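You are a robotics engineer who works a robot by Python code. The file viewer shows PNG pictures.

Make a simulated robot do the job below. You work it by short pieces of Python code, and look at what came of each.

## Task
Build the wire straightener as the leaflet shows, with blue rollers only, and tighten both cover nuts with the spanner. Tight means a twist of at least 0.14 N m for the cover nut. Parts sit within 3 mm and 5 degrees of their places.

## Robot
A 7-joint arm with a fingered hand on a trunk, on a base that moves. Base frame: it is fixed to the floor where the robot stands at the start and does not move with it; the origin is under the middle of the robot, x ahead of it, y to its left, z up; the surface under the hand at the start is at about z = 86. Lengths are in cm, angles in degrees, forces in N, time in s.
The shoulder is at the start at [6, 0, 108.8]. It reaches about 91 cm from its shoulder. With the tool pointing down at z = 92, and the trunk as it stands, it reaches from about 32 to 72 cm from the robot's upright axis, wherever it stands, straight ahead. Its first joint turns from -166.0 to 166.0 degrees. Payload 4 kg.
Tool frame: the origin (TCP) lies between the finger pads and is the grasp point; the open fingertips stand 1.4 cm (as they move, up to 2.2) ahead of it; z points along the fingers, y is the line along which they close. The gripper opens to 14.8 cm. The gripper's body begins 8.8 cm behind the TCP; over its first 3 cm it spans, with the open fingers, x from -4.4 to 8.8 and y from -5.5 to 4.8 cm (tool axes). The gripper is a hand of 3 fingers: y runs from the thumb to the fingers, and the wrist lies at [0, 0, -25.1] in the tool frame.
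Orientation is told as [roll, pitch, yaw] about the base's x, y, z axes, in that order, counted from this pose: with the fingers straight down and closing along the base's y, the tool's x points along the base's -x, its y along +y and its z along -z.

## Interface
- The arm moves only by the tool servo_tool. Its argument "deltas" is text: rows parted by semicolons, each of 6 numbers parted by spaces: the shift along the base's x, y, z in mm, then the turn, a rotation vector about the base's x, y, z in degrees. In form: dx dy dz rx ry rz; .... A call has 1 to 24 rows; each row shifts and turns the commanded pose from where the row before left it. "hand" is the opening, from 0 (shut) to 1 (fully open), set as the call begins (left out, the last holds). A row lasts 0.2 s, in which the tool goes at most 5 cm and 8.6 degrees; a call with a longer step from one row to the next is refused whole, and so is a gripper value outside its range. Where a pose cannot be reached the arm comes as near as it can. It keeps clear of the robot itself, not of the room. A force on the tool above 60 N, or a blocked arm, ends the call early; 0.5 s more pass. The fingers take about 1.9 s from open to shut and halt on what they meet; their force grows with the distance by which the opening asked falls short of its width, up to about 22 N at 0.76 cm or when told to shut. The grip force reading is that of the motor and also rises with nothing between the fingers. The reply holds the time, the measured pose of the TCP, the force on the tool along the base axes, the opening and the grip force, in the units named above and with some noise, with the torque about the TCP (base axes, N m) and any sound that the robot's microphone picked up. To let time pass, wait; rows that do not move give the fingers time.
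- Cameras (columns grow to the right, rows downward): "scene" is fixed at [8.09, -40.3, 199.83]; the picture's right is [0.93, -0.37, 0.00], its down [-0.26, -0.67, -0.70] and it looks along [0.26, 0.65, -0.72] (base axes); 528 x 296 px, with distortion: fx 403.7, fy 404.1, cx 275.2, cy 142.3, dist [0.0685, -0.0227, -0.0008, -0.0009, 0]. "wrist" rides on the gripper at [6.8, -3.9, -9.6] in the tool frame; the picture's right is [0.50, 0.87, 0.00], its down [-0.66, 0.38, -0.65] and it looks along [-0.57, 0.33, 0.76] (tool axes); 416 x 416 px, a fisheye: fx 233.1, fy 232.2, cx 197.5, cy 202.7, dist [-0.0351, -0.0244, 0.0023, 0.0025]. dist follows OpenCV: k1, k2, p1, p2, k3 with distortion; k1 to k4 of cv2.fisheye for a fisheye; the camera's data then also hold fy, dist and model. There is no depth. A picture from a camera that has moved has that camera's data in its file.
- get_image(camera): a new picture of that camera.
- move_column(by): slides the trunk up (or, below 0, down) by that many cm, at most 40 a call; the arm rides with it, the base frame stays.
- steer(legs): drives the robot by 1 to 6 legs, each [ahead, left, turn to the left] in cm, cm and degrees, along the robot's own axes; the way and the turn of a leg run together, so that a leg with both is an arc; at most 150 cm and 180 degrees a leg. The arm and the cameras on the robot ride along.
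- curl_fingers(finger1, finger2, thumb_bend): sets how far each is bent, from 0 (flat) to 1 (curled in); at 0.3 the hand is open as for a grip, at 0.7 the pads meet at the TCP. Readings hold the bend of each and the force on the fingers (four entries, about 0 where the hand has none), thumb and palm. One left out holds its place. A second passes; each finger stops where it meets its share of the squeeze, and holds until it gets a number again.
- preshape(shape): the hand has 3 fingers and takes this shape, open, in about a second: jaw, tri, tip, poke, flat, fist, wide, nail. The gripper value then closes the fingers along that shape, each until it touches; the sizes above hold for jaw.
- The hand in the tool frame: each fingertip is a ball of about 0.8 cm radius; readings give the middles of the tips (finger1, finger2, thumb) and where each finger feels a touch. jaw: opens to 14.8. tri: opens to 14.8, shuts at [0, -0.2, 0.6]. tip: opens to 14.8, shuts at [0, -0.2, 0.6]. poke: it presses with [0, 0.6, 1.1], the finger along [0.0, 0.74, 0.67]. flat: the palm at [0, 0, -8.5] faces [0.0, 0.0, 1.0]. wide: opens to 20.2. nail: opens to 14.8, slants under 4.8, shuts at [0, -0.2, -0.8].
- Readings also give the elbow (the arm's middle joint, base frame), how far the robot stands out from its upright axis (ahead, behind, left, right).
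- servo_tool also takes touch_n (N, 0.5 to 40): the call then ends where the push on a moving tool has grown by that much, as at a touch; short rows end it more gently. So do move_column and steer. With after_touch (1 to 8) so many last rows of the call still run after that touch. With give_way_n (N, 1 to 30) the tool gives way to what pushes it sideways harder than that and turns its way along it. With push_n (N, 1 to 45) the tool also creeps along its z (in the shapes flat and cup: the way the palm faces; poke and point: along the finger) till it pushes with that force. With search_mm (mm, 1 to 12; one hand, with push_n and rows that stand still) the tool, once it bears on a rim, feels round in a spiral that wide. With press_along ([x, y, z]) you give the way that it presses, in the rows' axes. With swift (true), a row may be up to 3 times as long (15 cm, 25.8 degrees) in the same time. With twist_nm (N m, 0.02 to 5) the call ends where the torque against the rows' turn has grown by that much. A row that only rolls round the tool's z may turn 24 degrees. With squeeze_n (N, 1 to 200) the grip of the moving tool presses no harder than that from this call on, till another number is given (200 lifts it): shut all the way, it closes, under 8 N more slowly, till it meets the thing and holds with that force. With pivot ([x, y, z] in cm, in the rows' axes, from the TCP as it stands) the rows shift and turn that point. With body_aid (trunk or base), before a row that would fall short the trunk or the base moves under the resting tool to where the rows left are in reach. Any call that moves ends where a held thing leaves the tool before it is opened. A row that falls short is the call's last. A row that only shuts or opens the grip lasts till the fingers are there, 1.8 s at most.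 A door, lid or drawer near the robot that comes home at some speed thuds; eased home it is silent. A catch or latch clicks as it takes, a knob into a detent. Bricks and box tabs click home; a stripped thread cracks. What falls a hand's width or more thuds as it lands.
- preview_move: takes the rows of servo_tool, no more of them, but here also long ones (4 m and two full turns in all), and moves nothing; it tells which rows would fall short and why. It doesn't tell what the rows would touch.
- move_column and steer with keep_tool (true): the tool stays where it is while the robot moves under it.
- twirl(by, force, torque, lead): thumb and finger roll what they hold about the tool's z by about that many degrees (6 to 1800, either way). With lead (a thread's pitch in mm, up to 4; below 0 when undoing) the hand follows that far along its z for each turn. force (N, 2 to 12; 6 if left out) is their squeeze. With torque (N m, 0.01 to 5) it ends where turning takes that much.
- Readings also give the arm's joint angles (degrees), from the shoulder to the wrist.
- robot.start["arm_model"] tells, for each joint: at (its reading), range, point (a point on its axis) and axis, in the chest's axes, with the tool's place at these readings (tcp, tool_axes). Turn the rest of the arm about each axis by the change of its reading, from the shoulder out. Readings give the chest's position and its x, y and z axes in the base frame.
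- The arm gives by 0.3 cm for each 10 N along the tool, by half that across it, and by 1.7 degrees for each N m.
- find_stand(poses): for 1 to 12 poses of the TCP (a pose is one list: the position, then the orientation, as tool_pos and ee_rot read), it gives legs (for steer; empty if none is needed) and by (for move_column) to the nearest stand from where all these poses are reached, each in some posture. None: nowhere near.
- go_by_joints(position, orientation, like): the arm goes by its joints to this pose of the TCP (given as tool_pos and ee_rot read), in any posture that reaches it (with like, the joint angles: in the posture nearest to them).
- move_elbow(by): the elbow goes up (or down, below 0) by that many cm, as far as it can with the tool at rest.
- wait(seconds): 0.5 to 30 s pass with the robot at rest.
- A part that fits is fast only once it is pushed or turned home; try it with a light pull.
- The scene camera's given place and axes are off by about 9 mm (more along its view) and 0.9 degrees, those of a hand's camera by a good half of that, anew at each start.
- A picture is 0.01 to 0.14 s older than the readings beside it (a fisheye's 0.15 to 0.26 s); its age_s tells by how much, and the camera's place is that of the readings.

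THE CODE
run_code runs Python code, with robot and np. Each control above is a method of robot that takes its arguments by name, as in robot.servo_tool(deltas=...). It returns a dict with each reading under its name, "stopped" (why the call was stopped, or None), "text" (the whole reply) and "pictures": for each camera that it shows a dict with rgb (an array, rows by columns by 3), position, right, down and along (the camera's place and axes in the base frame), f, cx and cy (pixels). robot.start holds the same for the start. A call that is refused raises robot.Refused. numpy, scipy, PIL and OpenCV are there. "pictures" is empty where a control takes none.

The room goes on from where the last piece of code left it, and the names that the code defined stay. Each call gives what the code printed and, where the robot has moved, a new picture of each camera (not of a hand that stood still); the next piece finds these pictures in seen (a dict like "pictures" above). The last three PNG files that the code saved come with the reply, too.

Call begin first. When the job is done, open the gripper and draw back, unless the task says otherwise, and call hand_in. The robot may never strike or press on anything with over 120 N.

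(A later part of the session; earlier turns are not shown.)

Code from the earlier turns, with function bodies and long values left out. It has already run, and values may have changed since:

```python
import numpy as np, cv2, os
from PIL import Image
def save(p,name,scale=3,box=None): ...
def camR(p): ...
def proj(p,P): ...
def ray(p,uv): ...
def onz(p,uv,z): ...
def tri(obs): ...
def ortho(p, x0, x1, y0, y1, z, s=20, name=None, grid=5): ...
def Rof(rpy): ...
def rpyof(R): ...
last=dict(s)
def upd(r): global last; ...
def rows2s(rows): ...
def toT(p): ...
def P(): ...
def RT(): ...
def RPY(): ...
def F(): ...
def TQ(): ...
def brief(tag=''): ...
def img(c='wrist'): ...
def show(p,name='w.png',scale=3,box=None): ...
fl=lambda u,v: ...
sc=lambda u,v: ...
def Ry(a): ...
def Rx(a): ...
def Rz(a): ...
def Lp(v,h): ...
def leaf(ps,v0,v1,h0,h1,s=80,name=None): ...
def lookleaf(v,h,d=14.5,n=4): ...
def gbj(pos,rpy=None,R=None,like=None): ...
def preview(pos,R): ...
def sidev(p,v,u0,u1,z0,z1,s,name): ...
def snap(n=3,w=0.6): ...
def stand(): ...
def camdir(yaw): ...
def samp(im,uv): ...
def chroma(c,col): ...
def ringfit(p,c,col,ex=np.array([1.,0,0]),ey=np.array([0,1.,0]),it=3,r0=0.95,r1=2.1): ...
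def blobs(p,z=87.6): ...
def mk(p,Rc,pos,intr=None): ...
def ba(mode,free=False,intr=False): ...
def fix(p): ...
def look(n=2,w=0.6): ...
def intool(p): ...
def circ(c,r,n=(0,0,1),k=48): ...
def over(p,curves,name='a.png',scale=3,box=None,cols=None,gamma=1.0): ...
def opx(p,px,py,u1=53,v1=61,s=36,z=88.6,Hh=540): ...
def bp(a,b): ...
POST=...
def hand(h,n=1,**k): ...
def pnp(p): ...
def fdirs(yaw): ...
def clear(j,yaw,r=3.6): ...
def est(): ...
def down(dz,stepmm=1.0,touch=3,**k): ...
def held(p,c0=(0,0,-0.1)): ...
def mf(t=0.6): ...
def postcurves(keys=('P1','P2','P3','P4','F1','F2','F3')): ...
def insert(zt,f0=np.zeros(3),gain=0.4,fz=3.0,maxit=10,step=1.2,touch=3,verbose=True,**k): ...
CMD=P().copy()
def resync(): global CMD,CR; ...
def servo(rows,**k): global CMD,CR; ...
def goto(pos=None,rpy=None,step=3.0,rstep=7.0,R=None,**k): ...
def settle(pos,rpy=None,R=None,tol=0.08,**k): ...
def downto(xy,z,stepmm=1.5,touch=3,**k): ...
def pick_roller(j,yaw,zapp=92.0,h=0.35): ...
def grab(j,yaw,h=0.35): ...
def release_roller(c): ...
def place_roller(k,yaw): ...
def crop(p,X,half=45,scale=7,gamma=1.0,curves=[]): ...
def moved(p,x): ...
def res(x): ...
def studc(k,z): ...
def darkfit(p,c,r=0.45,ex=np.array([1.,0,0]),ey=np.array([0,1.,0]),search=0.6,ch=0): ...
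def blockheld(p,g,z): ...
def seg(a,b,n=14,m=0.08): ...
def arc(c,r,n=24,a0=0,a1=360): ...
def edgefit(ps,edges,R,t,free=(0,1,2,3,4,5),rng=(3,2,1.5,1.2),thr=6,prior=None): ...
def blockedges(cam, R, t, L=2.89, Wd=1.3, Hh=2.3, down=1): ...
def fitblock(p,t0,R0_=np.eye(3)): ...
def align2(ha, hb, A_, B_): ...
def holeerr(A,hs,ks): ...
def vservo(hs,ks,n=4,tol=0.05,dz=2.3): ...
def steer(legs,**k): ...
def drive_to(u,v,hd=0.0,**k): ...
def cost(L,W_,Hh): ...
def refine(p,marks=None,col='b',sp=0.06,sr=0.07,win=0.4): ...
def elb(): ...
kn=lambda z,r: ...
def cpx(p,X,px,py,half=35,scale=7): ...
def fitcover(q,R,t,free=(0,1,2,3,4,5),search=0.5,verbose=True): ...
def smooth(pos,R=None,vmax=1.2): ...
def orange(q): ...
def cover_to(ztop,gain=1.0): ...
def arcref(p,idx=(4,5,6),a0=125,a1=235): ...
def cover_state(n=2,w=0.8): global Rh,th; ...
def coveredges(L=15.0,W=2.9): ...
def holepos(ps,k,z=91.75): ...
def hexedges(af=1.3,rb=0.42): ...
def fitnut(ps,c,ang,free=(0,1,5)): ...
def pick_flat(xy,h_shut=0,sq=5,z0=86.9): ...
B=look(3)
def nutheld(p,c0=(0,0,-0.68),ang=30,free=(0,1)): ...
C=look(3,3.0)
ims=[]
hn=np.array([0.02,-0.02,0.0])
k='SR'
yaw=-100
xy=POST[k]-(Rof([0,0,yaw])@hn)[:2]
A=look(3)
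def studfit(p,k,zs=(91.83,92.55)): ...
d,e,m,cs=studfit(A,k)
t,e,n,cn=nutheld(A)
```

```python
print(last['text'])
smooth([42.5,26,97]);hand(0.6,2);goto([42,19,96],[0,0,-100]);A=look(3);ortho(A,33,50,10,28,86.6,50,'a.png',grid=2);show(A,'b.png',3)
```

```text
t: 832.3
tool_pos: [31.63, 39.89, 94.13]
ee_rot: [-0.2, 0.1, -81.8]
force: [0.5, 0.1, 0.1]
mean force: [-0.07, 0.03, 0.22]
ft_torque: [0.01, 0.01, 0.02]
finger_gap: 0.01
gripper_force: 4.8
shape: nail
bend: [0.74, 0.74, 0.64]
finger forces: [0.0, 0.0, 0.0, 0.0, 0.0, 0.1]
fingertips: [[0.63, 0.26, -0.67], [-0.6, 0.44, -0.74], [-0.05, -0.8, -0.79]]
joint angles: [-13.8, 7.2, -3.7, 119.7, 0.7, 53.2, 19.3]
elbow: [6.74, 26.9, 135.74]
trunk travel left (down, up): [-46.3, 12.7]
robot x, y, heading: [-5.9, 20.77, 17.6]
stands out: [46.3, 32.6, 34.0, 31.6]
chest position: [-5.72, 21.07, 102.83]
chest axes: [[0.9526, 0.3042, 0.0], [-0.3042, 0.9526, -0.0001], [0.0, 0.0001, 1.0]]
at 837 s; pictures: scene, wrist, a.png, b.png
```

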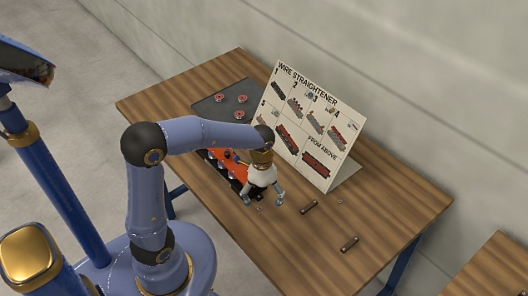

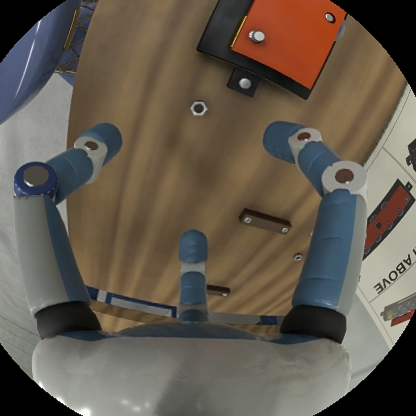

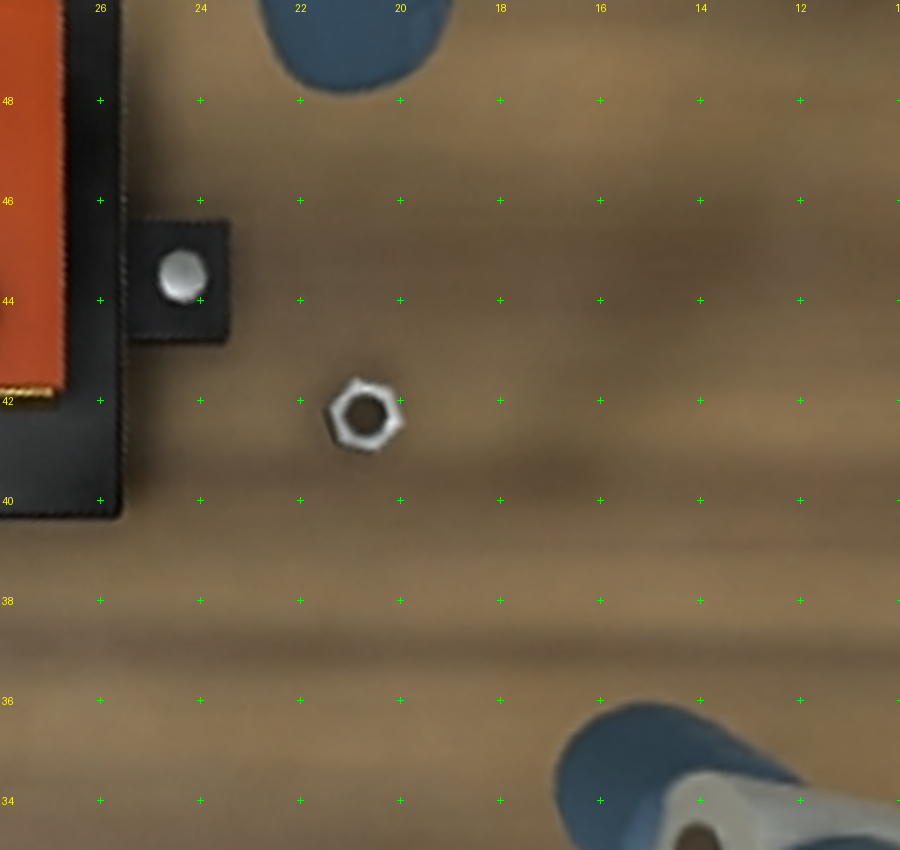

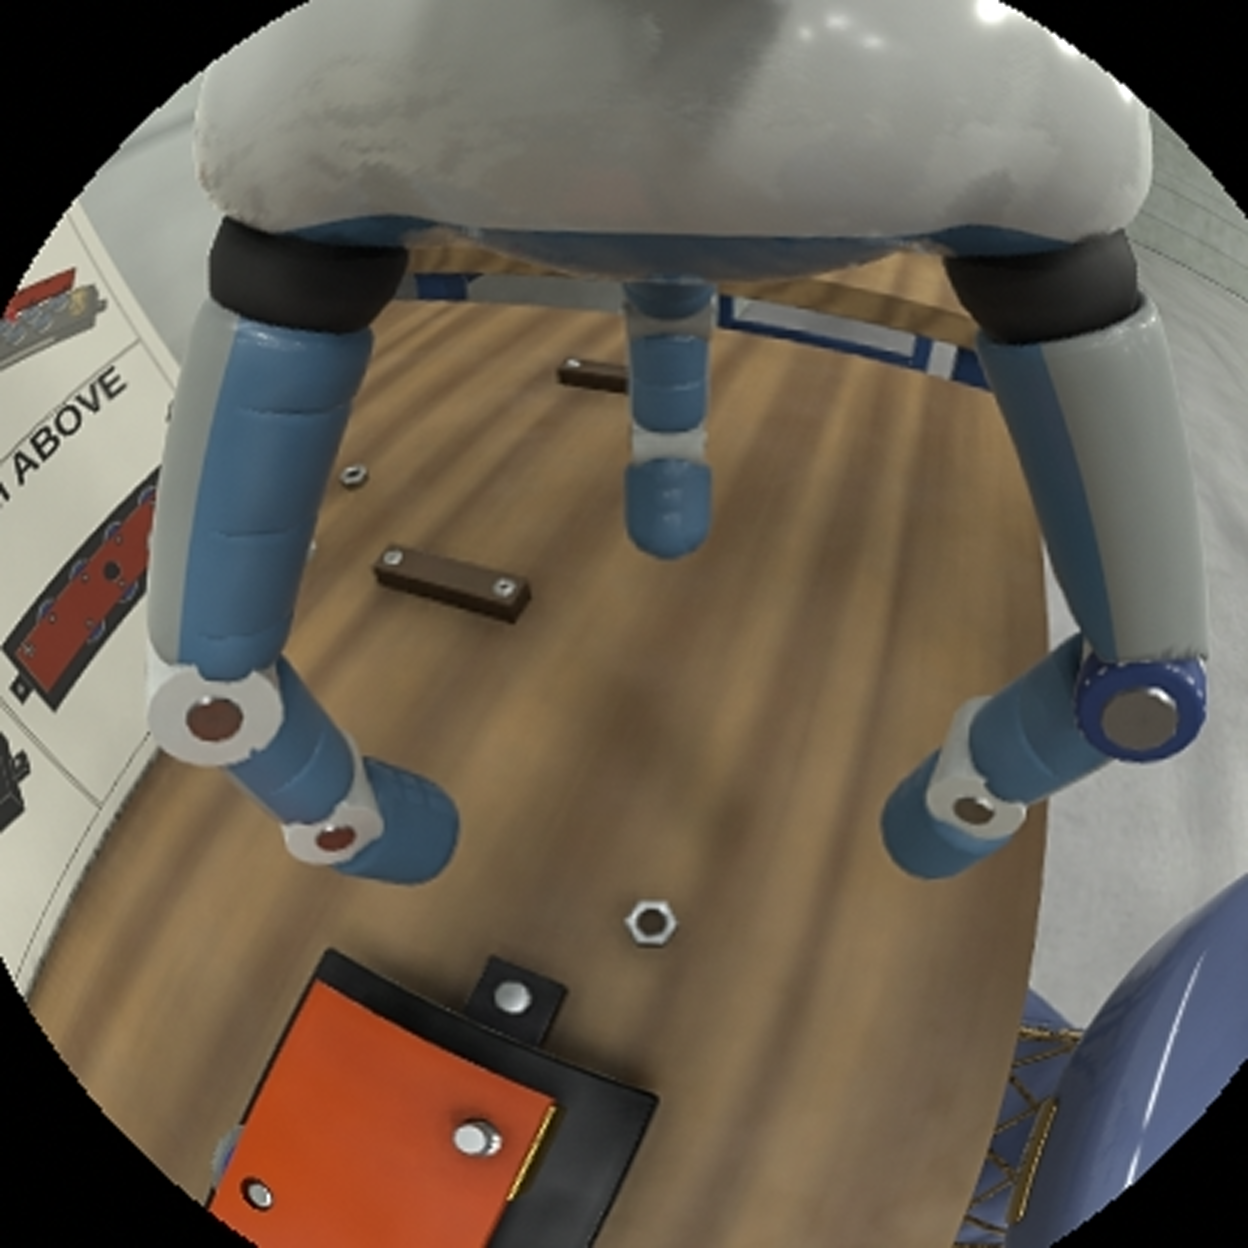

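```python
t,a,e,n=fitnut([A],[41.72,20.68,86.65],43);print(t,a,e,n)
goto([t[0],t[1],93],[0,0,-111],hand=0.16);goto([t[0],t[1],89.5],step=1.5,touch_n=3);A=look(2);t2,a,e,n=fitnut([A],t,a);print(t2,a,A['P'])
xy=(t[:2]+t2[:2])/2
downto(xy,86.9,3,2.5);r=downto(xy,85.6,0.8,2.5);brief('touch');print(last['finger forces'],last.get('touch'))
r=servo([[0]*6]*4,push_n=6);brief('press');print(last['finger forces'],last.get('touch'),last['fingertips'])
r=servo([[0]*6]*6,hand=0,squeeze_n=5,push_n=6);brief('shut');print(last['finger forces'],last.get('touch'),last['fingertips']);A=look(2,0.5)
def g(): 
    print('  t',last['t'],'z',P()[2].round(2),'gap',last['finger_gap'],'gf',last['gripper_force'],'ff',[last['finger forces'][i] for i in (0,1,4)],'touch z',[None if x is None else x[2] for x in (last.get('touch') or [])],'tips z',[x[2] for x in last['fingertips']],last['stopped'])
servo([[0,0,3,0,0,0]]*2);g()
for i in range(3): servo([[-2,-5,0,0,0,0]]*3);g()
for i in range(3): upd(robot.wait(seconds=2));g()
B=look(2,0.5);Image.fromarray(np.hstack([over(p,[],None,10,(155,155,235,235),gamma=0.7) for p in (A,B)])).save('a.png')
```

```text
[41.68162486 20.69519349 86.65      ] 44.25764922146514 0.1394500911285993 62
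[41.60868658 20.71249814 86.65      ] 44.282887538051824 [41.58851609 20.70250344 89.57034837]
STOP stopped in row 12: the force on the tool changed by as much as was asked; the commanded po
touch t 845.1 P [41.65 20.78 86.18] rpy [   0.2   -0.1 -111.1] F [-1.1  0.4  1.5] T [ 0.03 -0.06  0.03] gap 2.41 gf 0.0 stop stopped in row 12: the force on the tool changed by as much as was asked; the commanded pose now lies on the row's line, as far along as the tool got
[1.5, 0.0, 0.1, 0.0, 0.0, 0.0] [[3.55, 2.05, -0.64], None, None]
press t 846.0 P [41.68 20.8  86.13] rpy [   0.3    0.1 -111.1] F [-0.7  0.7  5.8] T [ 0.12 -0.18  0.01] gap 2.41 gf 0.1 stop None
[5.4, 0.1, 0.0, 0.0, 0.1, 0.1] [[3.41, 2.06, -0.65], None, None] [[1.7, 1.01, -0.76], [-1.69, 1.01, -0.87], [-0.05, -2.01, -0.86]]
shut t 848.2 P [41.77 20.71 86.11] rpy [   0.    -0.2 -111.1] F [-0.1 -0.8  7.5] T [-0.01 -0.03 -0.04] gap 0.99 gf 5.1 stop None
[5.1, 5.3, 0.1, 0.1, 5.4, 0.0] [[0.5, 0.41, -0.43], [-0.68, 0.13, -0.58], [0.18, -0.7, -0.53]] [[0.91, 0.63, -0.91], [-1.09, 0.54, -0.87], [-0.06, -1.15, -0.87]]
  t 849.5 z 86.47 gap 0.9 gf 2.9 ff [1.7, 2.3, 1.9] touch z [-0.21, -0.18, -0.21] tips z [-0.91, -0.83, -0.87] None
  t 850.5 z 86.45 gap 0.89 gf 3.1 ff [1.8, 2.2, 2.0] touch z [-0.22, -0.27, -0.25] tips z [-0.91, -0.83, -0.87] None
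  t 851.5 z 86.4 gap 0.89 gf 3.4 ff [1.9, 2.2, 2.1] touch z [-0.16, -0.15, -0.18] tips z [-0.91, -0.83, -0.87] None
  t 852.6 z 86.47 gap 0.89 gf 3.9 ff [1.9, 2.2, 2.0] touch z [-0.19, -0.15, -0.2] tips z [-0.91, -0.83, -0.87] None
  t 854.6 z 86.47 gap 0.83 gf 3.4 ff [1.8, 1.7, 1.6] touch z [-0.06, -0.1, -0.13] tips z [-0.83, -0.88, -0.83] None
  t 856.6 z 86.47 gap 0.85 gf 3.4 ff [2.0, 1.8, 2.2] touch z [-0.24, -0.18, -0.2] tips z [-0.83, -0.88, -0.83] None
  t 858.6 z 86.47 gap 0.85 gf 3.5 ff [2.0, 1.3, 2.5] touch z [-0.07, -0.19, -0.08] tips z [-0.84, -0.92, -0.83] None
at 859 s; pictures: scene, wrist, a.png
```

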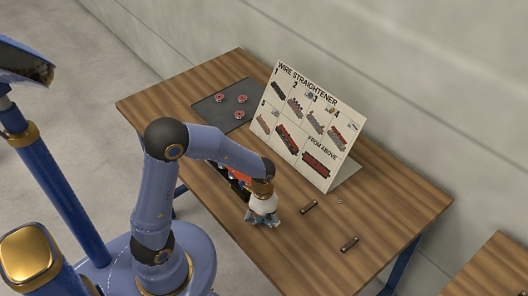

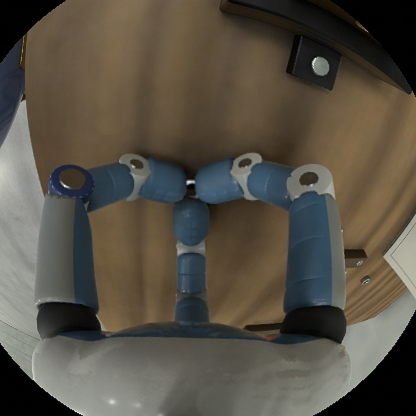

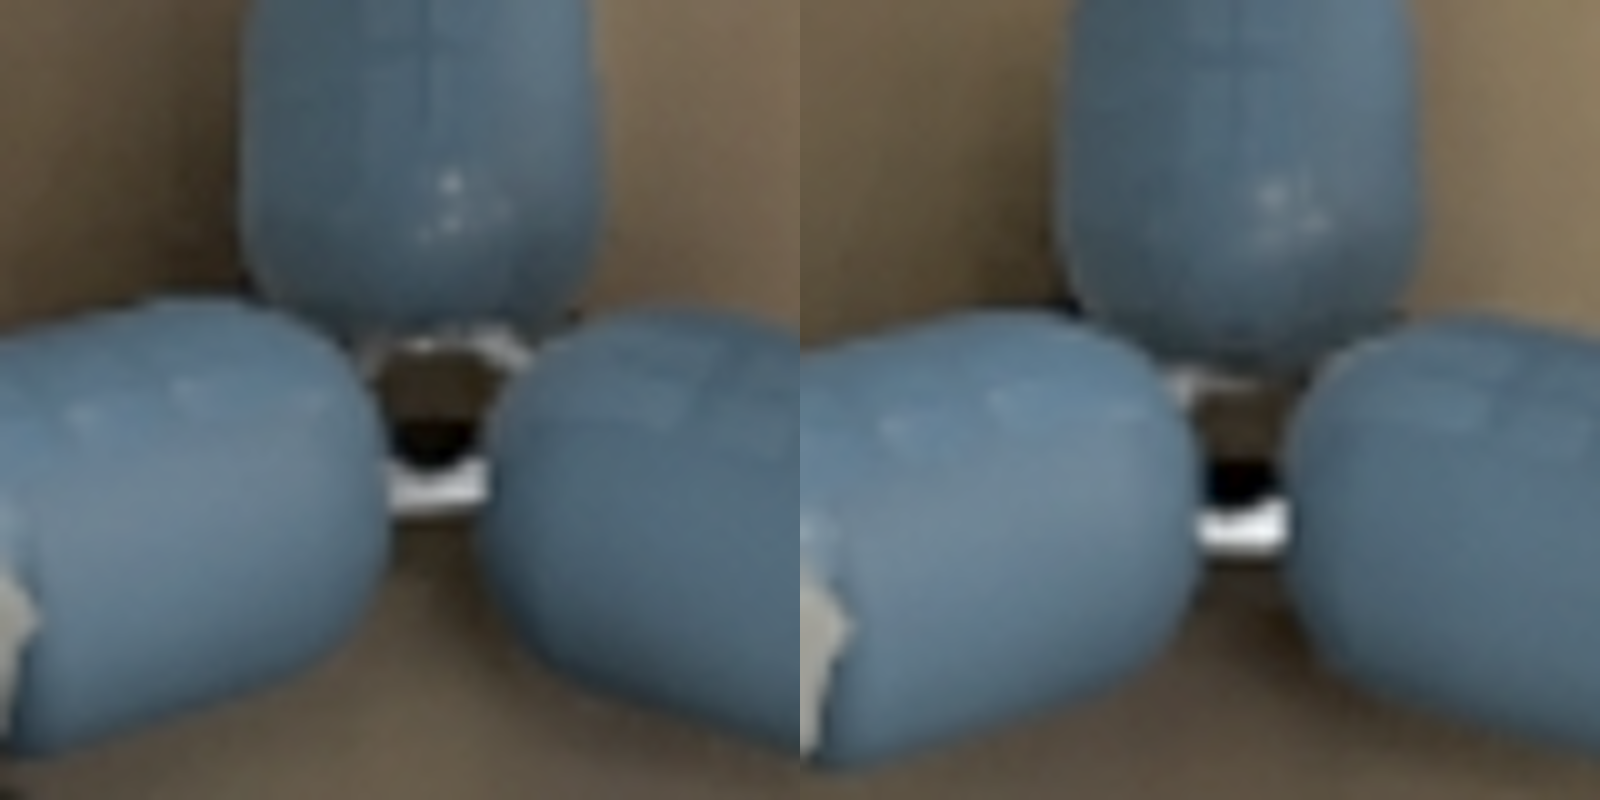

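```python
hand(0.16,2);servo([[0,0,10,0,0,0]]*3);A=look(3);c=P();t,a,e,n=fitnut([A],[c[0],c[1],86.65],39);t,a,e,n=fitnut([A],t,a);print(t,a,e,n)
yaw=a-30-120;goto([t[0],t[1],88.2],[0,0,yaw],step=1);A=look(2);t2,a2,e,n=fitnut([A],t,a);print(t2,a2,A['P']);xy=t2[:2]+(CMD[:2]-A['P'][:2])*0.5
downto(xy,86.7,3,2.5);r=downto(xy,85.6,0.8,2.5);brief('touch');print(last['finger forces'],last.get('touch'))
r=servo([[0]*6]*5,push_n=10);brief('press');print(last['finger forces'],last.get('touch'),last['fingertips'])
r=servo([[0]*6]*6,hand=0,squeeze_n=5,push_n=10);brief('shut');print(last['finger forces'],last.get('touch'),last['fingertips']);A=look(2,0.5);g()
show(A,'a.png',10,(155,155,235,235))
```

```text
[39.85621492 16.32586858 86.65      ] 36.96169956838159 0.22417242245189856 62
[39.79817    16.21063668 86.65      ] 38.70785874918835 [39.8601372  16.41274613 88.21304714]
STOP stopped in row 12: the force on the tool changed by as much as was asked; the commanded po
touch t 868.1 P [39.77 16.33 86.01] rpy [   0.1    0.2 -112.9] F [-0.3 -0.3  2.8] T [-0.    0.03  0.03] gap 2.35 gf 0.0 stop stopped in row 12: the force on the tool changed by as much as was asked; the commanded pose now lies on the row's line, as far along as the tool got
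[0.0, 1.1, 0.0, 0.1, 1.5, 0.0] [None, [-1.63, 0.77, -0.09], [-0.11, -1.97, -0.03]]
press t 869.2 P [39.78 16.31 85.96] rpy [   0.1    0.2 -112.9] F [-0.8  0.7 10.7] T [-0.04  0.05  0.02] gap 2.41 gf 0.1 stop None
[0.8, 3.7, 0.1, 0.0, 6.0, 0.1] [[1.56, 0.86, -0.05], [-1.47, 0.81, -0.09], [0.02, -1.82, -0.09]] [[1.69, 0.98, -0.8], [-1.73, 1.0, -0.85], [-0.06, -2.08, -0.79]]
shut t 870.7 P [39.96 16.11 85.71] rpy [   0.2    0.2 -112.9] F [-0.2 -0.3 10. ] T [-0.   -0.01  0.04] gap 1.32 gf 5.1 stop None
[5.8, 5.5, 0.0, 0.1, 6.1, 0.0] [[0.79, 0.5, -0.62], [-0.82, 0.4, -0.67], [0.03, -0.98, -0.38]] [[1.15, 0.56, -0.98], [-1.09, 0.62, -1.01], [-0.12, -1.29, -1.05]]
  t 871.2 z 85.71 gap 1.32 gf 5.0 ff [5.8, 5.4, 6.1] touch z [-0.66, -0.62, -0.55] tips z [-0.98, -1.01, -1.05] None
at 871 s; pictures: scene, wrist, a.png
```

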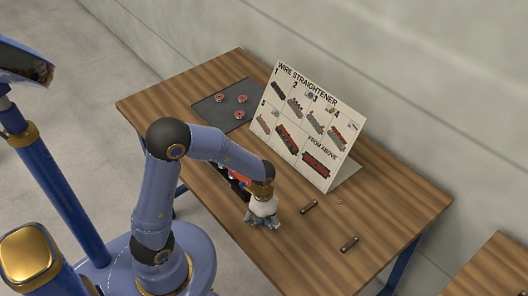

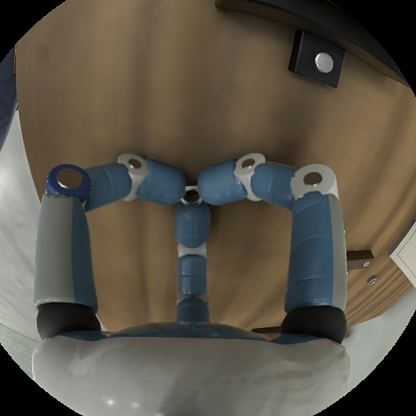

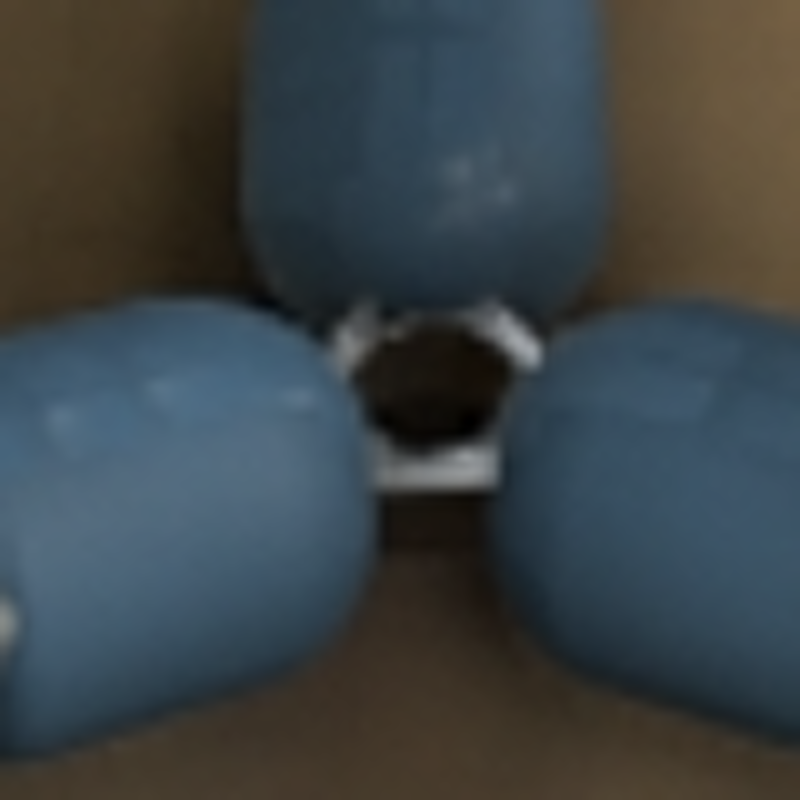

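```python
servo([[0,0,6,0,0,0]]*2);g()
for i in range(3): upd(robot.wait(seconds=1));g()
for d in (1,-1,1,-1): servo([[10*d,-10*d,0,0,0,0]]*3);g()
for i in range(4): upd(robot.wait(seconds=2));g()
B=look(2,0.5);show(B,'a.png',10,(155,155,235,235))
```

```text
t 872.1 z 86.68 gap 1.13 gf 4.8 ff [2.6, 2.5, 2.4] touch z [-0.7, -0.72, -0.7] tips z [-0.9, -0.91, -0.84] None
  t 873.1 z 86.66 gap 1.14 gf 5.1 ff [2.6, 2.7, 2.5] touch z [-0.67, -0.7, -0.75] tips z [-0.9, -0.91, -0.84] None
  t 874.1 z 86.66 gap 1.14 gf 4.9 ff [2.6, 2.6, 2.6] touch z [-0.69, -0.73, -0.72] tips z [-0.9, -0.91, -0.84] None
  t 875.1 z 86.66 gap 1.14 gf 5.0 ff [2.6, 2.6, 2.6] touch z [-0.68, -0.73, -0.69] tips z [-0.9, -0.91, -0.84] None
  t 876.2 z 86.61 gap 1.1 gf 5.0 ff [2.8, 2.3, 2.3] touch z [-0.64, -0.74, -0.62] tips z [-0.97, -0.82, -0.83] None
  t 877.3 z 86.66 gap 1.14 gf 4.8 ff [2.6, 2.2, 2.4] touch z [-0.68, -0.69, -0.53] tips z [-0.97, -0.82, -0.93] None
  t 878.6 z 86.75 gap 0.68 gf 4.6 ff [0.0, 0.1, 0.0] touch z [] tips z [-0.98, -0.95, -0.98] stopped in row 3: the held thing left the tool; the commanded pose is now the measured one
  t 879.8 z 86.75 gap 0.01 gf 5.0 ff [0.1, 0.0, 0.0] touch z [] tips z [-0.93, -0.74, -0.72] None
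  t 881.8 z 86.76 gap 0.01 gf 5.1 ff [0.0, 0.0, 0.1] touch z [] tips z [-0.93, -0.74, -0.72] None
  t 883.8 z 86.76 gap 0.01 gf 5.0 ff [0.0, 0.1, 0.1] touch z [] tips z [-0.93, -0.74, -0.72] None
  t 885.8 z 86.76 gap 0.01 gf 5.0 ff [0.0, 0.0, 0.0] touch z [] tips z [-0.93, -0.74, -0.72] None
  t 887.8 z 86.76 gap 0.01 gf 5.0 ff [0.0, 0.0, 0.1] touch z [] tips z [-0.93, -0.74, -0.72] None
at 888 s; pictures: scene, wrist, a.png
```

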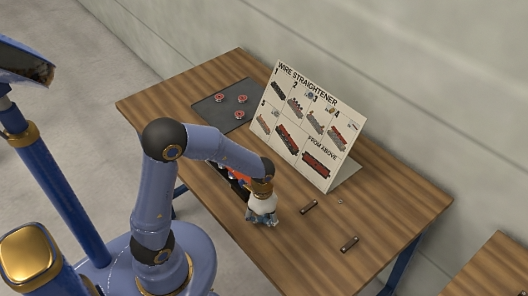

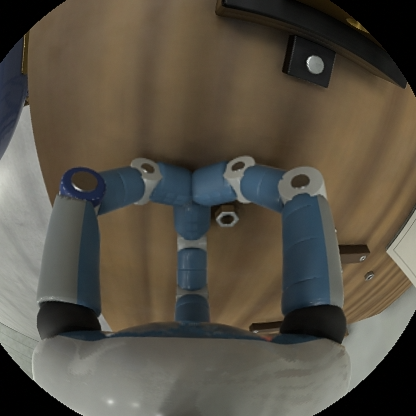

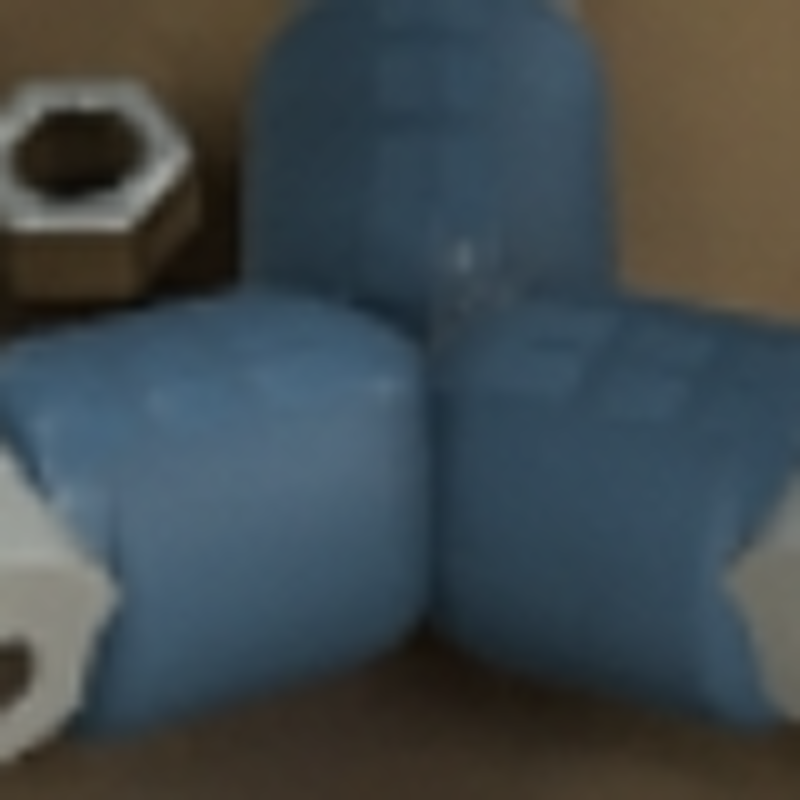

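```python
def findnut(p,c,z=86.65,rad=4):
    s_=20;im=ortho(p,c[0]-rad,c[0]+rad,c[1]-rad,c[1]+rad,z,s_,grid=0).astype(float)
    v=im[...,2]-0.6*np.abs(im[...,0]-im[...,2])
    k=np.arange(-0.9,0.901,1/s_);d=np.hypot(*np.meshgrid(k,k));ring=(d>0.45)&(d<0.63);inn=d<0.33;out=(d>0.8)&(d<0.92)
    S=np.minimum(cv2.filter2D(v,-1,ring/ring.sum()-inn/inn.sum()),cv2.filter2D(v,-1,ring/ring.sum()-out/out.sum()));i,j=np.unravel_index(S.argmax(),S.shape)
    c=np.array([c[0]+rad-(i+.5)/s_,c[1]+rad-(j+.5)/s_,z])
    fs=[fitnut([p],c,a) for a in (0,20,40)];f=min(fs,key=lambda f:f[2]);f=fitnut([p],f[0],f[1])
    return f[0],f[1]%60,f[2],S.max()
def regrip_table(c=None,yaw0=None,sq=5,push=5,h=0.16):
    if c is None:
        c=P();hand(0.45,2);goto([c[0],c[1],91.5],step=2)
    A=look(2);t,a,e,sc_=findnut(A,c);print('nut',t.round(2),round(a,1),round(e,2),round(sc_))
    if sc_<25: raise RuntimeError('no nut')
    y0=RPY()[2] if yaw0 is None else yaw0;yaw=y0+((a-30-y0+30)%60-30)
    goto([t[0],t[1],90],[0,0,yaw],hand=h);goto([t[0],t[1],88.2],step=1);A=look(2);t2,a2,e,n=fitnut([A],t,a)
    xy=t2[:2]+(CMD[:2]-A['P'][:2])*0.5
    downto(xy,86.6,3,2.5);r=servo([[0,0,-0.8,0,0,0]]*12,touch_n=2.5)
    if P()[2]>86.15: raise RuntimeError('high touch')
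    r=servo([[0]*6]*3,push_n=push);r=servo([[0]*6]*6,hand=0,squeeze_n=sq,push_n=push);g()
regrip_table()
servo([[0,0,2,0,0,0]]*6);g()
def ramp(d,n=24,**k):
    s_=np.diff((1-np.cos(np.linspace(0,np.pi,n+1)))/2);return servo([[d[0]*10*a,d[1]*10*a,d[2]*10*a,0,0,0] for a in s_],**k)
for d in [(0,-2,0),(0,2,0),(0,-4,0),(0,4,0),(2,-7,0),(-2,7,0)]:
    r=ramp(d);g()
    if r['stopped']:break
```

```text
nut [42.26 13.97 86.65] 38.7 0.13 125
  t 901.0 z 85.83 gap 1.17 gf 4.7 ff [4.4, 4.2, 3.8] touch z [-0.66, -0.72, -0.7] tips z [-0.89, -0.87, -0.96] None
  t 902.6 z 87.07 gap 1.11 gf 4.4 ff [2.8, 3.2, 2.8] touch z [-0.72, -0.72, -0.73] tips z [-0.89, -0.87, -0.96] None
  t 907.5 z 86.81 gap 1.05 gf 5.2 ff [3.2, 3.1, 3.3] touch z [-0.75, -0.74, -0.56] tips z [-0.91, -0.87, -0.96] None
  t 912.4 z 86.85 gap 1.04 gf 4.7 ff [3.0, 3.3, 3.1] touch z [-0.75, -0.66, -0.57] tips z [-0.91, -0.87, -0.96] None
  t 917.3 z 86.93 gap 1.04 gf 5.3 ff [2.5, 2.3, 2.3] touch z [-0.19, -0.22, -0.12] tips z [-0.91, -0.99, -0.96] None
  t 922.6 z 86.9 gap 0.9 gf 3.4 ff [1.8, 1.1, 1.6] touch z [-0.19, -0.18, -0.23] tips z [-0.91, -0.88, -0.9] None
  t 928.0 z 86.95 gap 0.89 gf 5.1 ff [2.5, 2.7, 2.2] touch z [-0.24, -0.19, -0.17] tips z [-0.84, -0.9, -0.9] None
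  t 933.0 z 86.85 gap 0.89 gf 5.0 ff [1.8, 2.5, 3.1] touch z [-0.21, -0.1, -0.12] tips z [-0.84, -0.83, -0.95] None
at 933 s; pictures: scene, wrist
```

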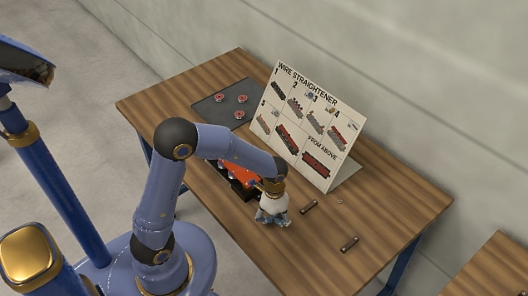

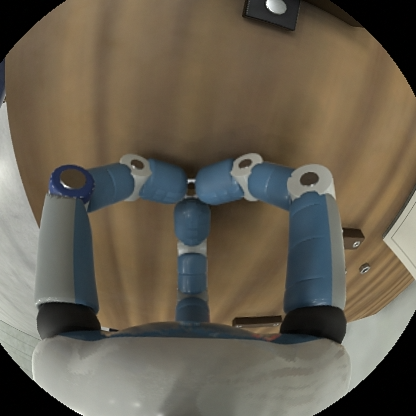

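```python
A=look(3,0.5)
for d in [(0,-7,0),(0,7,0),(0,0,1),(0,0,-1)]:
    r=ramp(d);g()
    if r['stopped']:break
B=look(3,0.5);Image.fromarray(np.hstack([over(p,[],None,12,(165,160,225,220),gamma=0.6) for p in (A,B)])).save('a.png');print(last['touch'],last['fingertips'])
```

```text
t 938.6 z 86.96 gap 0.89 gf 5.0 ff [2.5, 2.3, 2.7] touch z [-0.18, -0.06, -0.23] tips z [-1.01, -0.89, -0.95] None
  t 941.7 z 86.97 gap 0.0 gf 3.7 ff [0.0, 0.0, 0.0] touch z [] tips z [-0.66, -0.68, -0.74] stopped in row 14: the held thing left the tool; the commanded pose is now the measured one
Traceback (most recent call last):
  File "code90", line 6, in <module>
    B=look(3,0.5);Image.fromarray(np.hstack([over(p,[],None,12,(165,160,225,220),gamma=0.6) for p in (A,B)])).save('a.png');print(last['touch'],last['fingertips'])
                                                                                                                                  ~~~~^^^^^^^^^
KeyError: 'touch'
at 942 s; pictures: scene, wrist, a.png
```

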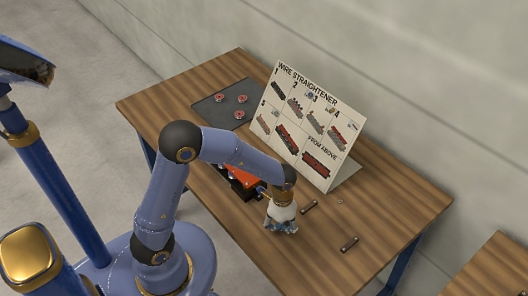

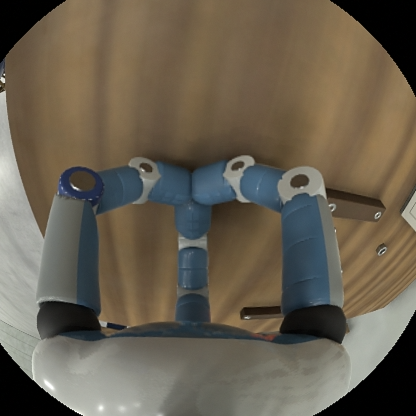

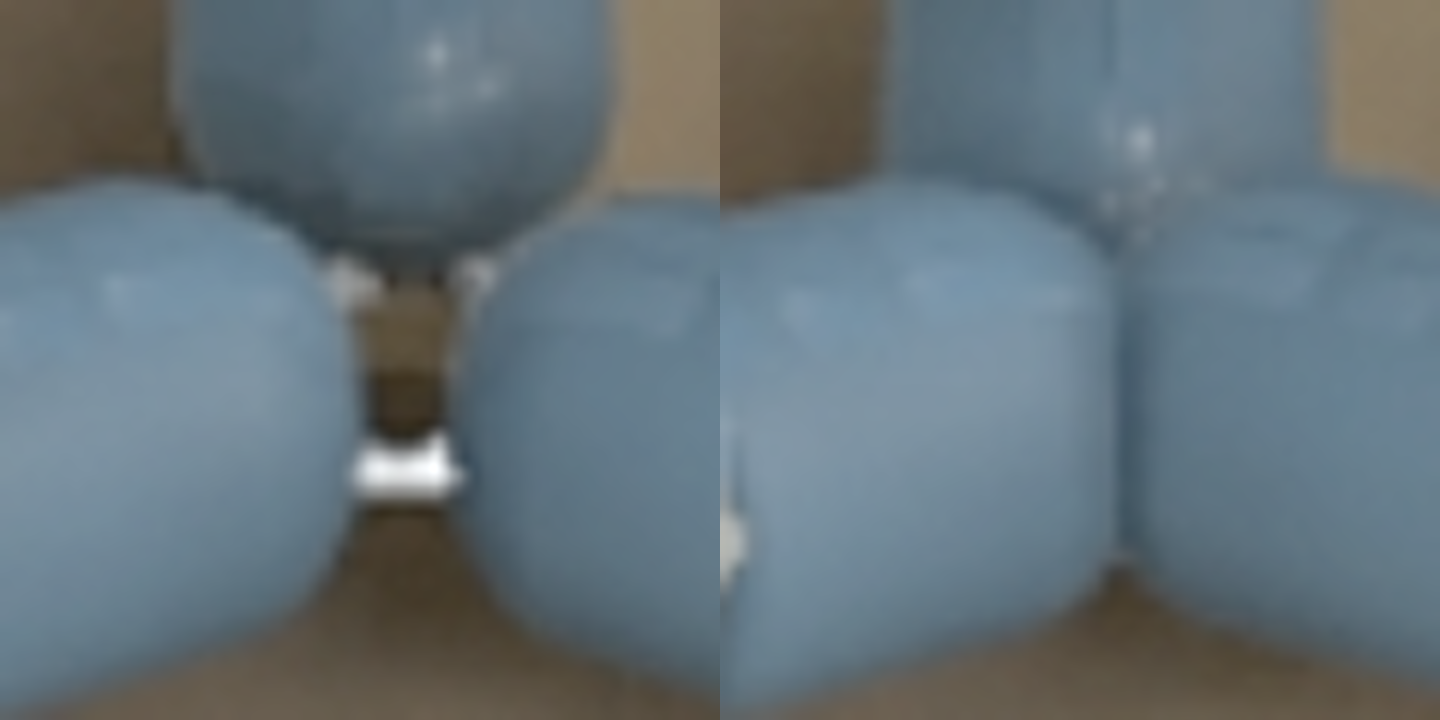

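```python
regrip_table(sq=2.5,push=4)
servo([[0,0,3,0,0,0]]*4);g()
for d in [(0,7,0),(0,-7,0),(0,7,0),(0,-7,0)]:
    r=ramp(d,18);g()
    if r['stopped']:break
```

```text
nut [42.26  9.84 86.65] 43.4 0.22 165
  t 954.1 z 85.91 gap 1.29 gf 2.0 ff [2.0, 2.5, 2.0] touch z [-0.57, -0.54, -0.48] tips z [-0.95, -0.89, -0.93] None
  t 955.3 z 87.0 gap 1.24 gf 2.5 ff [0.8, 1.2, 0.9] touch z [-0.75, -0.8, -0.72] tips z [-0.8, -0.89, -0.92] None
  t 959.4 z 87.01 gap 1.24 gf 2.8 ff [0.9, 1.1, 1.0] touch z [-0.71, -0.67, -0.72] tips z [-0.9, -0.89, -0.92] None
  t 963.2 z 86.97 gap 1.24 gf 2.9 ff [1.1, 1.2, 1.1] touch z [-0.76, -0.7, -0.7] tips z [-0.9, -0.89, -0.92] None
  t 967.1 z 87.02 gap 1.24 gf 2.7 ff [1.0, 1.2, 1.1] touch z [-0.74, -0.74, -0.7] tips z [-0.9, -0.89, -0.92] None
  t 970.9 z 86.92 gap 1.25 gf 2.7 ff [1.0, 1.0, 0.9] touch z [-0.87, -0.76, -0.74] tips z [-0.95, -0.86, -0.92] None
at 971 s; pictures: scene, wrist
```

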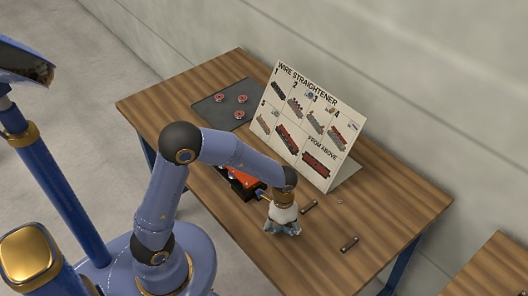

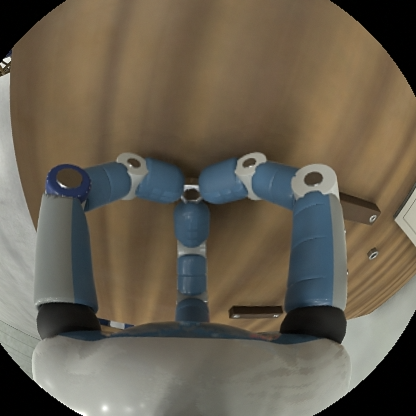

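```python
def rampto(pos,n=None,v=0.55,**k):
    d=np.array(pos,float)-CMD;L=np.linalg.norm(d);m=int(np.ceil(L/(v*24/1.57)))
    for i in range(max(m,1)):
        r=ramp(d/max(m,1),n or int(np.clip(np.ceil(L/max(m,1)/v*1.57),5,24)),**k)
        if r['stopped']: print('STOP',r['stopped']);return r
    return r
k='SR';rampto([42.45,18,87.0]);g();rampto([42.45,18.5,93.8],v=0.8);g();rampto([POST[k][0],POST[k][1],93.8]);g()
A=look(3);d,e,m,cs=studfit(A,k);t,e2,n,cn=nutheld(A,(0,0,-0.72),ang=30);print(A['P'],rpyof(A['R']),d,e,m,t,e2,n)
Image.fromarray(np.hstack([over(A,cs+studc(k,92.65),None,12,(160,145,230,215),gamma=0.7),over(intool(A),cn,None,12,(160,145,230,215),gamma=0.7)])).save('a.png')
```

```text
t 976.1 z 87.01 gap 1.22 gf 2.5 ff [1.0, 1.2, 1.1] touch z [-0.69, -0.65, -0.72] tips z [-0.87, -0.95, -0.92] None
  t 979.3 z 93.76 gap 1.25 gf 3.0 ff [1.3, 1.0, 1.0] touch z [-0.74, -0.72, -0.67] tips z [-0.89, -0.95, -0.92] None
  t 985.2 z 93.76 gap 1.25 gf 2.1 ff [1.3, 1.0, 1.1] touch z [-0.68, -0.7, -0.73] tips z [-0.89, -0.92, -0.92] None
[42.45818701 28.01629961 93.73099298] [   0.38061006    0.09159227 -106.60970882] [-0.00532853  0.04688649] 0.19950836736590372 25 [-0.00757044 -0.08559586 -0.72      ] 0.1733382912043661 39
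at 986 s; pictures: scene, wrist, a.png
```

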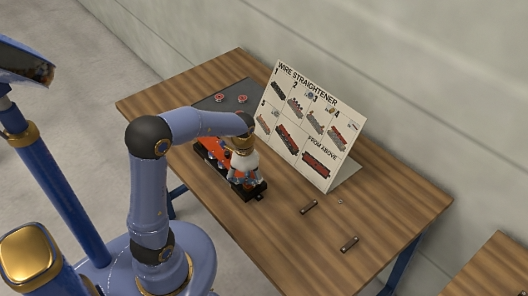

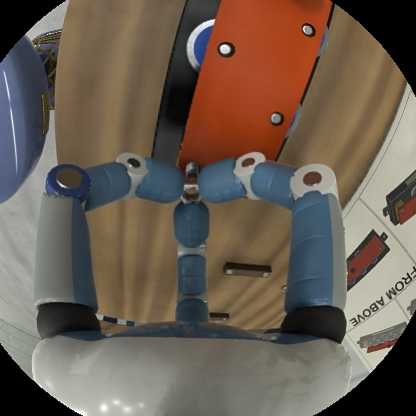

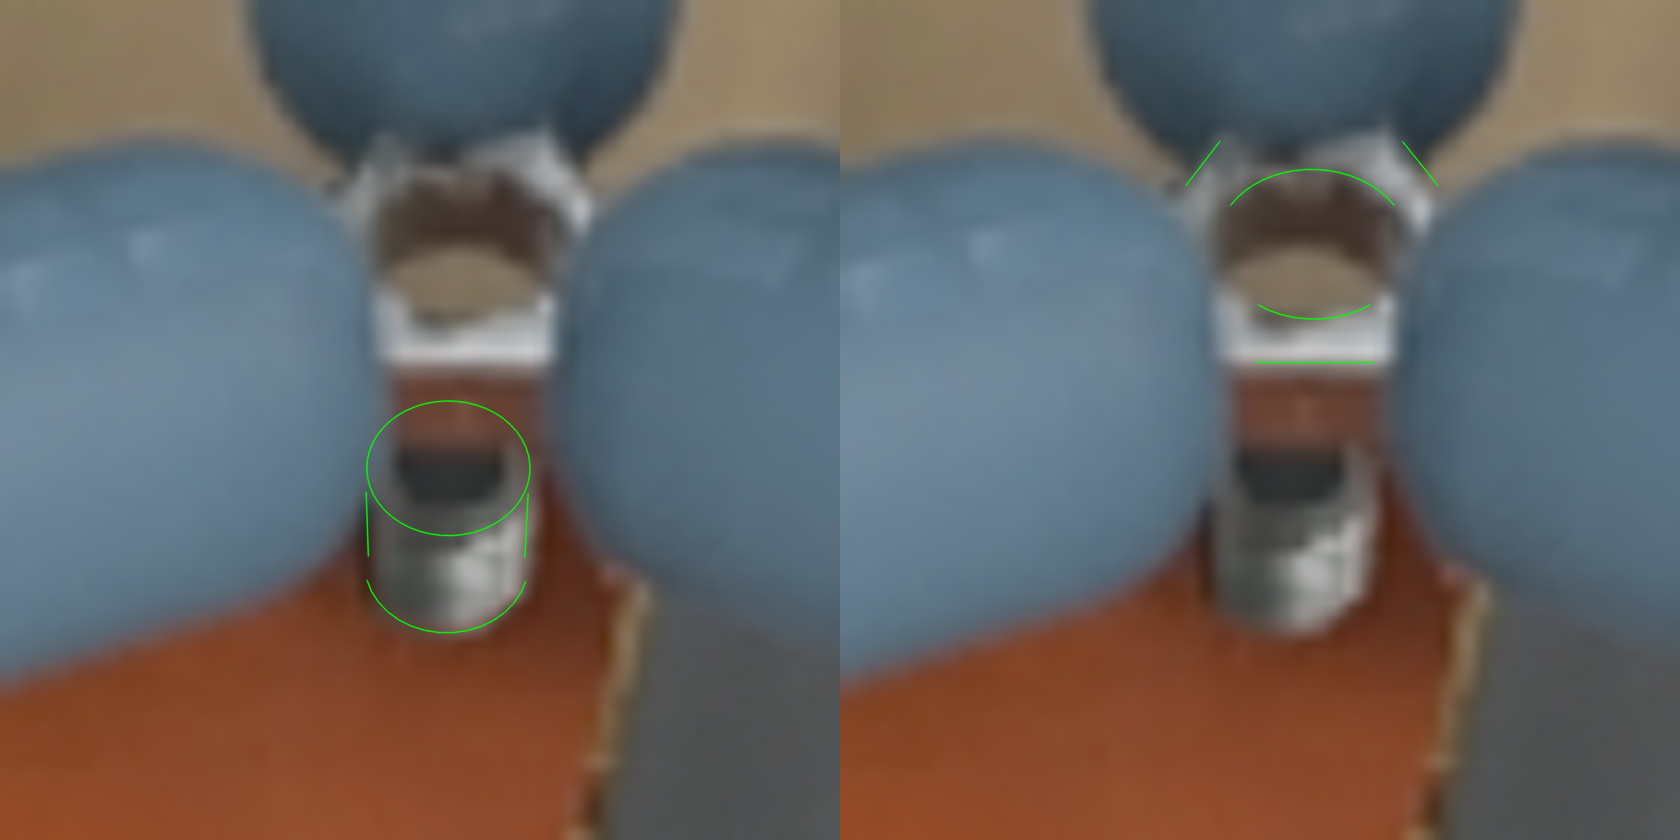

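```python
f0=mf(1);servo([[0.3,0.25,-2,0,0,0]]*2+[[0,0,-2,0,0,0]]*2);A=look(2);d,e,m,cs=studfit(A,k);t,e2,n,cn=nutheld(A,(0,0,-0.72));print(A['P'],d,t,(A['P']+A['R']@t)[:2]-POST[k]);g()
r=servo([[0,0,-0.5,0,0,0]]*12,touch_n=1.5);g();print(mf(1)-f0);B=look(2);t,e2,n,cn=nutheld(B,(0,0,-0.75));print(B['P'],t,(B['P']+B['R']@t)-np.r_[POST[k],0])
Image.fromarray(np.hstack([over(p,studc(k,92.65)+studc(k,91.83),None,12,(160,145,230,215),gamma=0.7) for p in (A,B)])).save('a.png')
```

```text
[42.59448692 28.09457633 92.97240563] [0.00102858 0.02471471] [-0.0082438  -0.08549588 -0.72      ] [0.03489351 0.07136977]
  t 988.5 z 92.91 gap 1.25 gf 2.6 ff [1.3, 0.9, 1.1] touch z [-0.7, -0.73, -0.64] tips z [-0.89, -0.92, -0.92] None
  t 991.4 z 92.49 gap 1.25 gf 2.4 ff [0.7, 1.0, 0.6] touch z [-0.59, -0.6, -0.55] tips z [-0.89, -0.92, -0.92] None
[ 0.59014973 -0.47825025  0.44      ]
[42.45600219 28.00385379 92.51300846] [ 0.05345072 -0.11584199 -0.75      ] [-0.11447452  0.04837588 93.26236605]
at 993 s; pictures: scene, wrist, a.png
```

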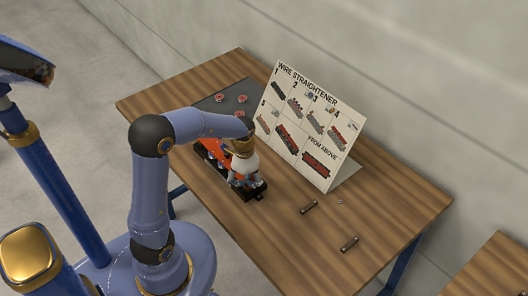

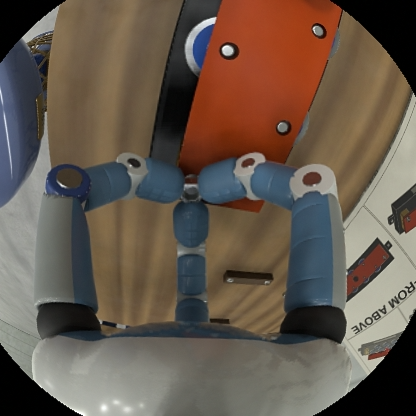

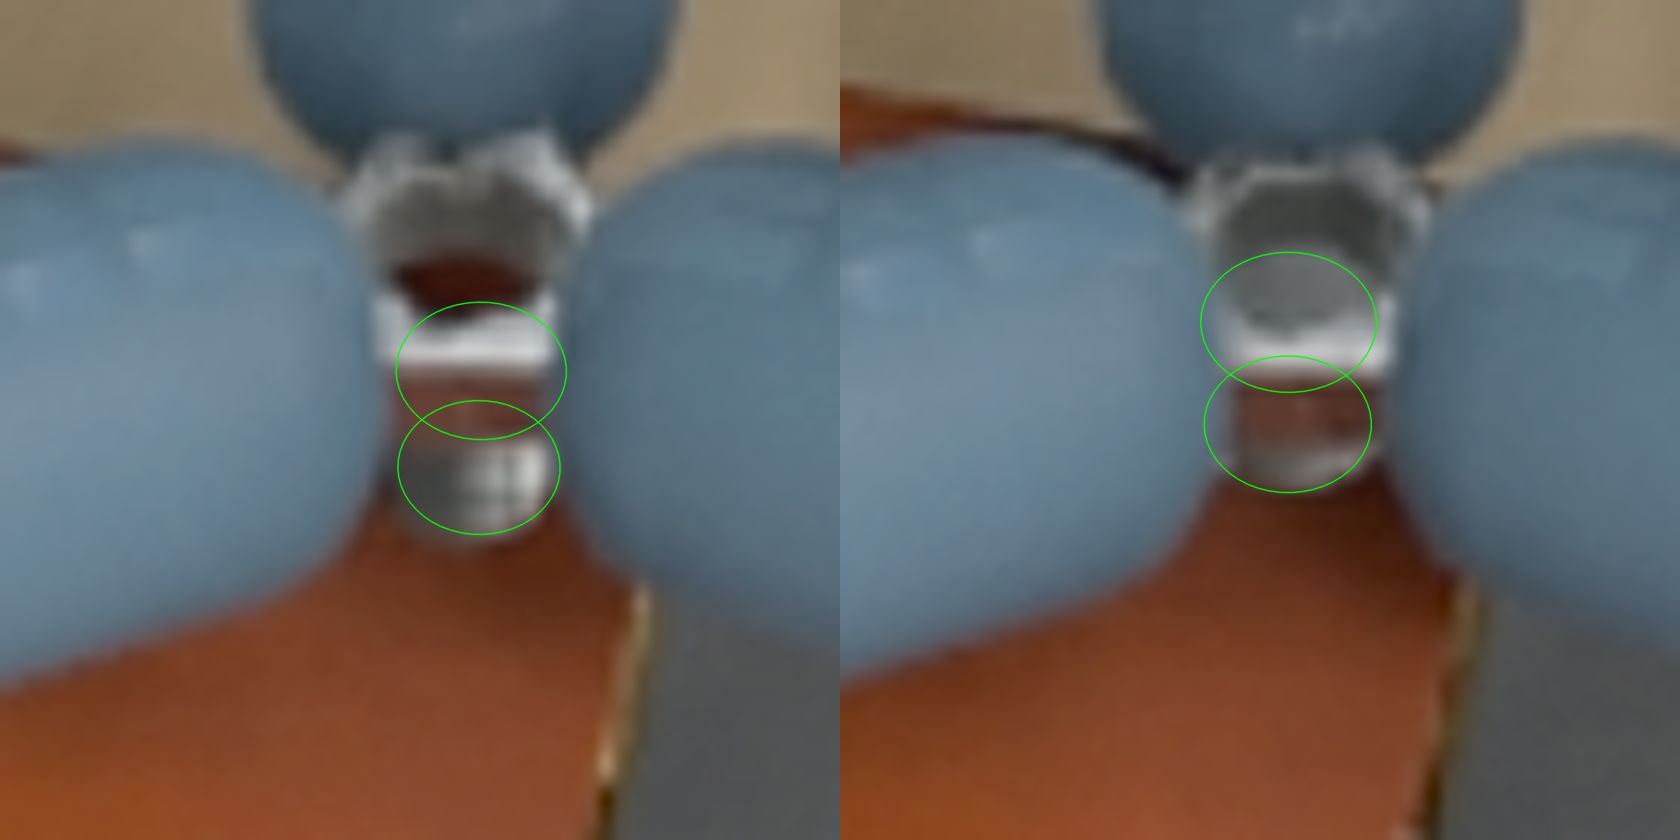

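```python
servo([[0.3,0,0,0,0,0]]);r=servo([[0]*6]*4,push_n=2,squeeze_n=3.5);g();print(F(),last['joint angles'][6]);A=look(2)
for i in range(2):
    r=servo([[0,0,0,0,0,6]]*12,push_n=2);g();print(P(),F(),TQ(),last['joint angles'][6])
B=look(2);Image.fromarray(np.hstack([over(p,studc(k,92.65)+studc(k,91.83),None,12,(160,145,230,215),gamma=0.7) for p in (A,B)])).save('a.png')
```

```text
t 994.5 z 92.39 gap 1.21 gf 2.8 ff [1.7, 2.5, 2.0] touch z [-0.76, -0.75, -0.65] tips z [-0.89, -0.89, -0.9] None
[-0.0273433  -1.04367253  2.2       ] 26.5
  t 997.9 z 92.59 gap 1.17 gf 4.1 ff [2.1, 2.9, 2.7] touch z [-0.49, -0.38, -0.41] tips z [-0.89, -0.92, -0.9] None
[42.56001217 28.11348189 92.59      ] [ 0.00129673 -0.31622511  2.9       ] [ 0.00949972 -0.00312335 -0.03      ] -44.0
  t 1000.8 z 92.8 gap 1.16 gf 3.5 ff [3.3, 1.8, 1.3] touch z [-0.3, -0.24, -0.22] tips z [-0.92, -0.89, -0.9] None
[42.49377347 28.07210031 92.8       ] [-1.9988315   1.60457865  0.9       ] [-0.01262307 -0.00637637 -0.03      ] -115.2
at 1001 s; pictures: scene, wrist, a.png
```

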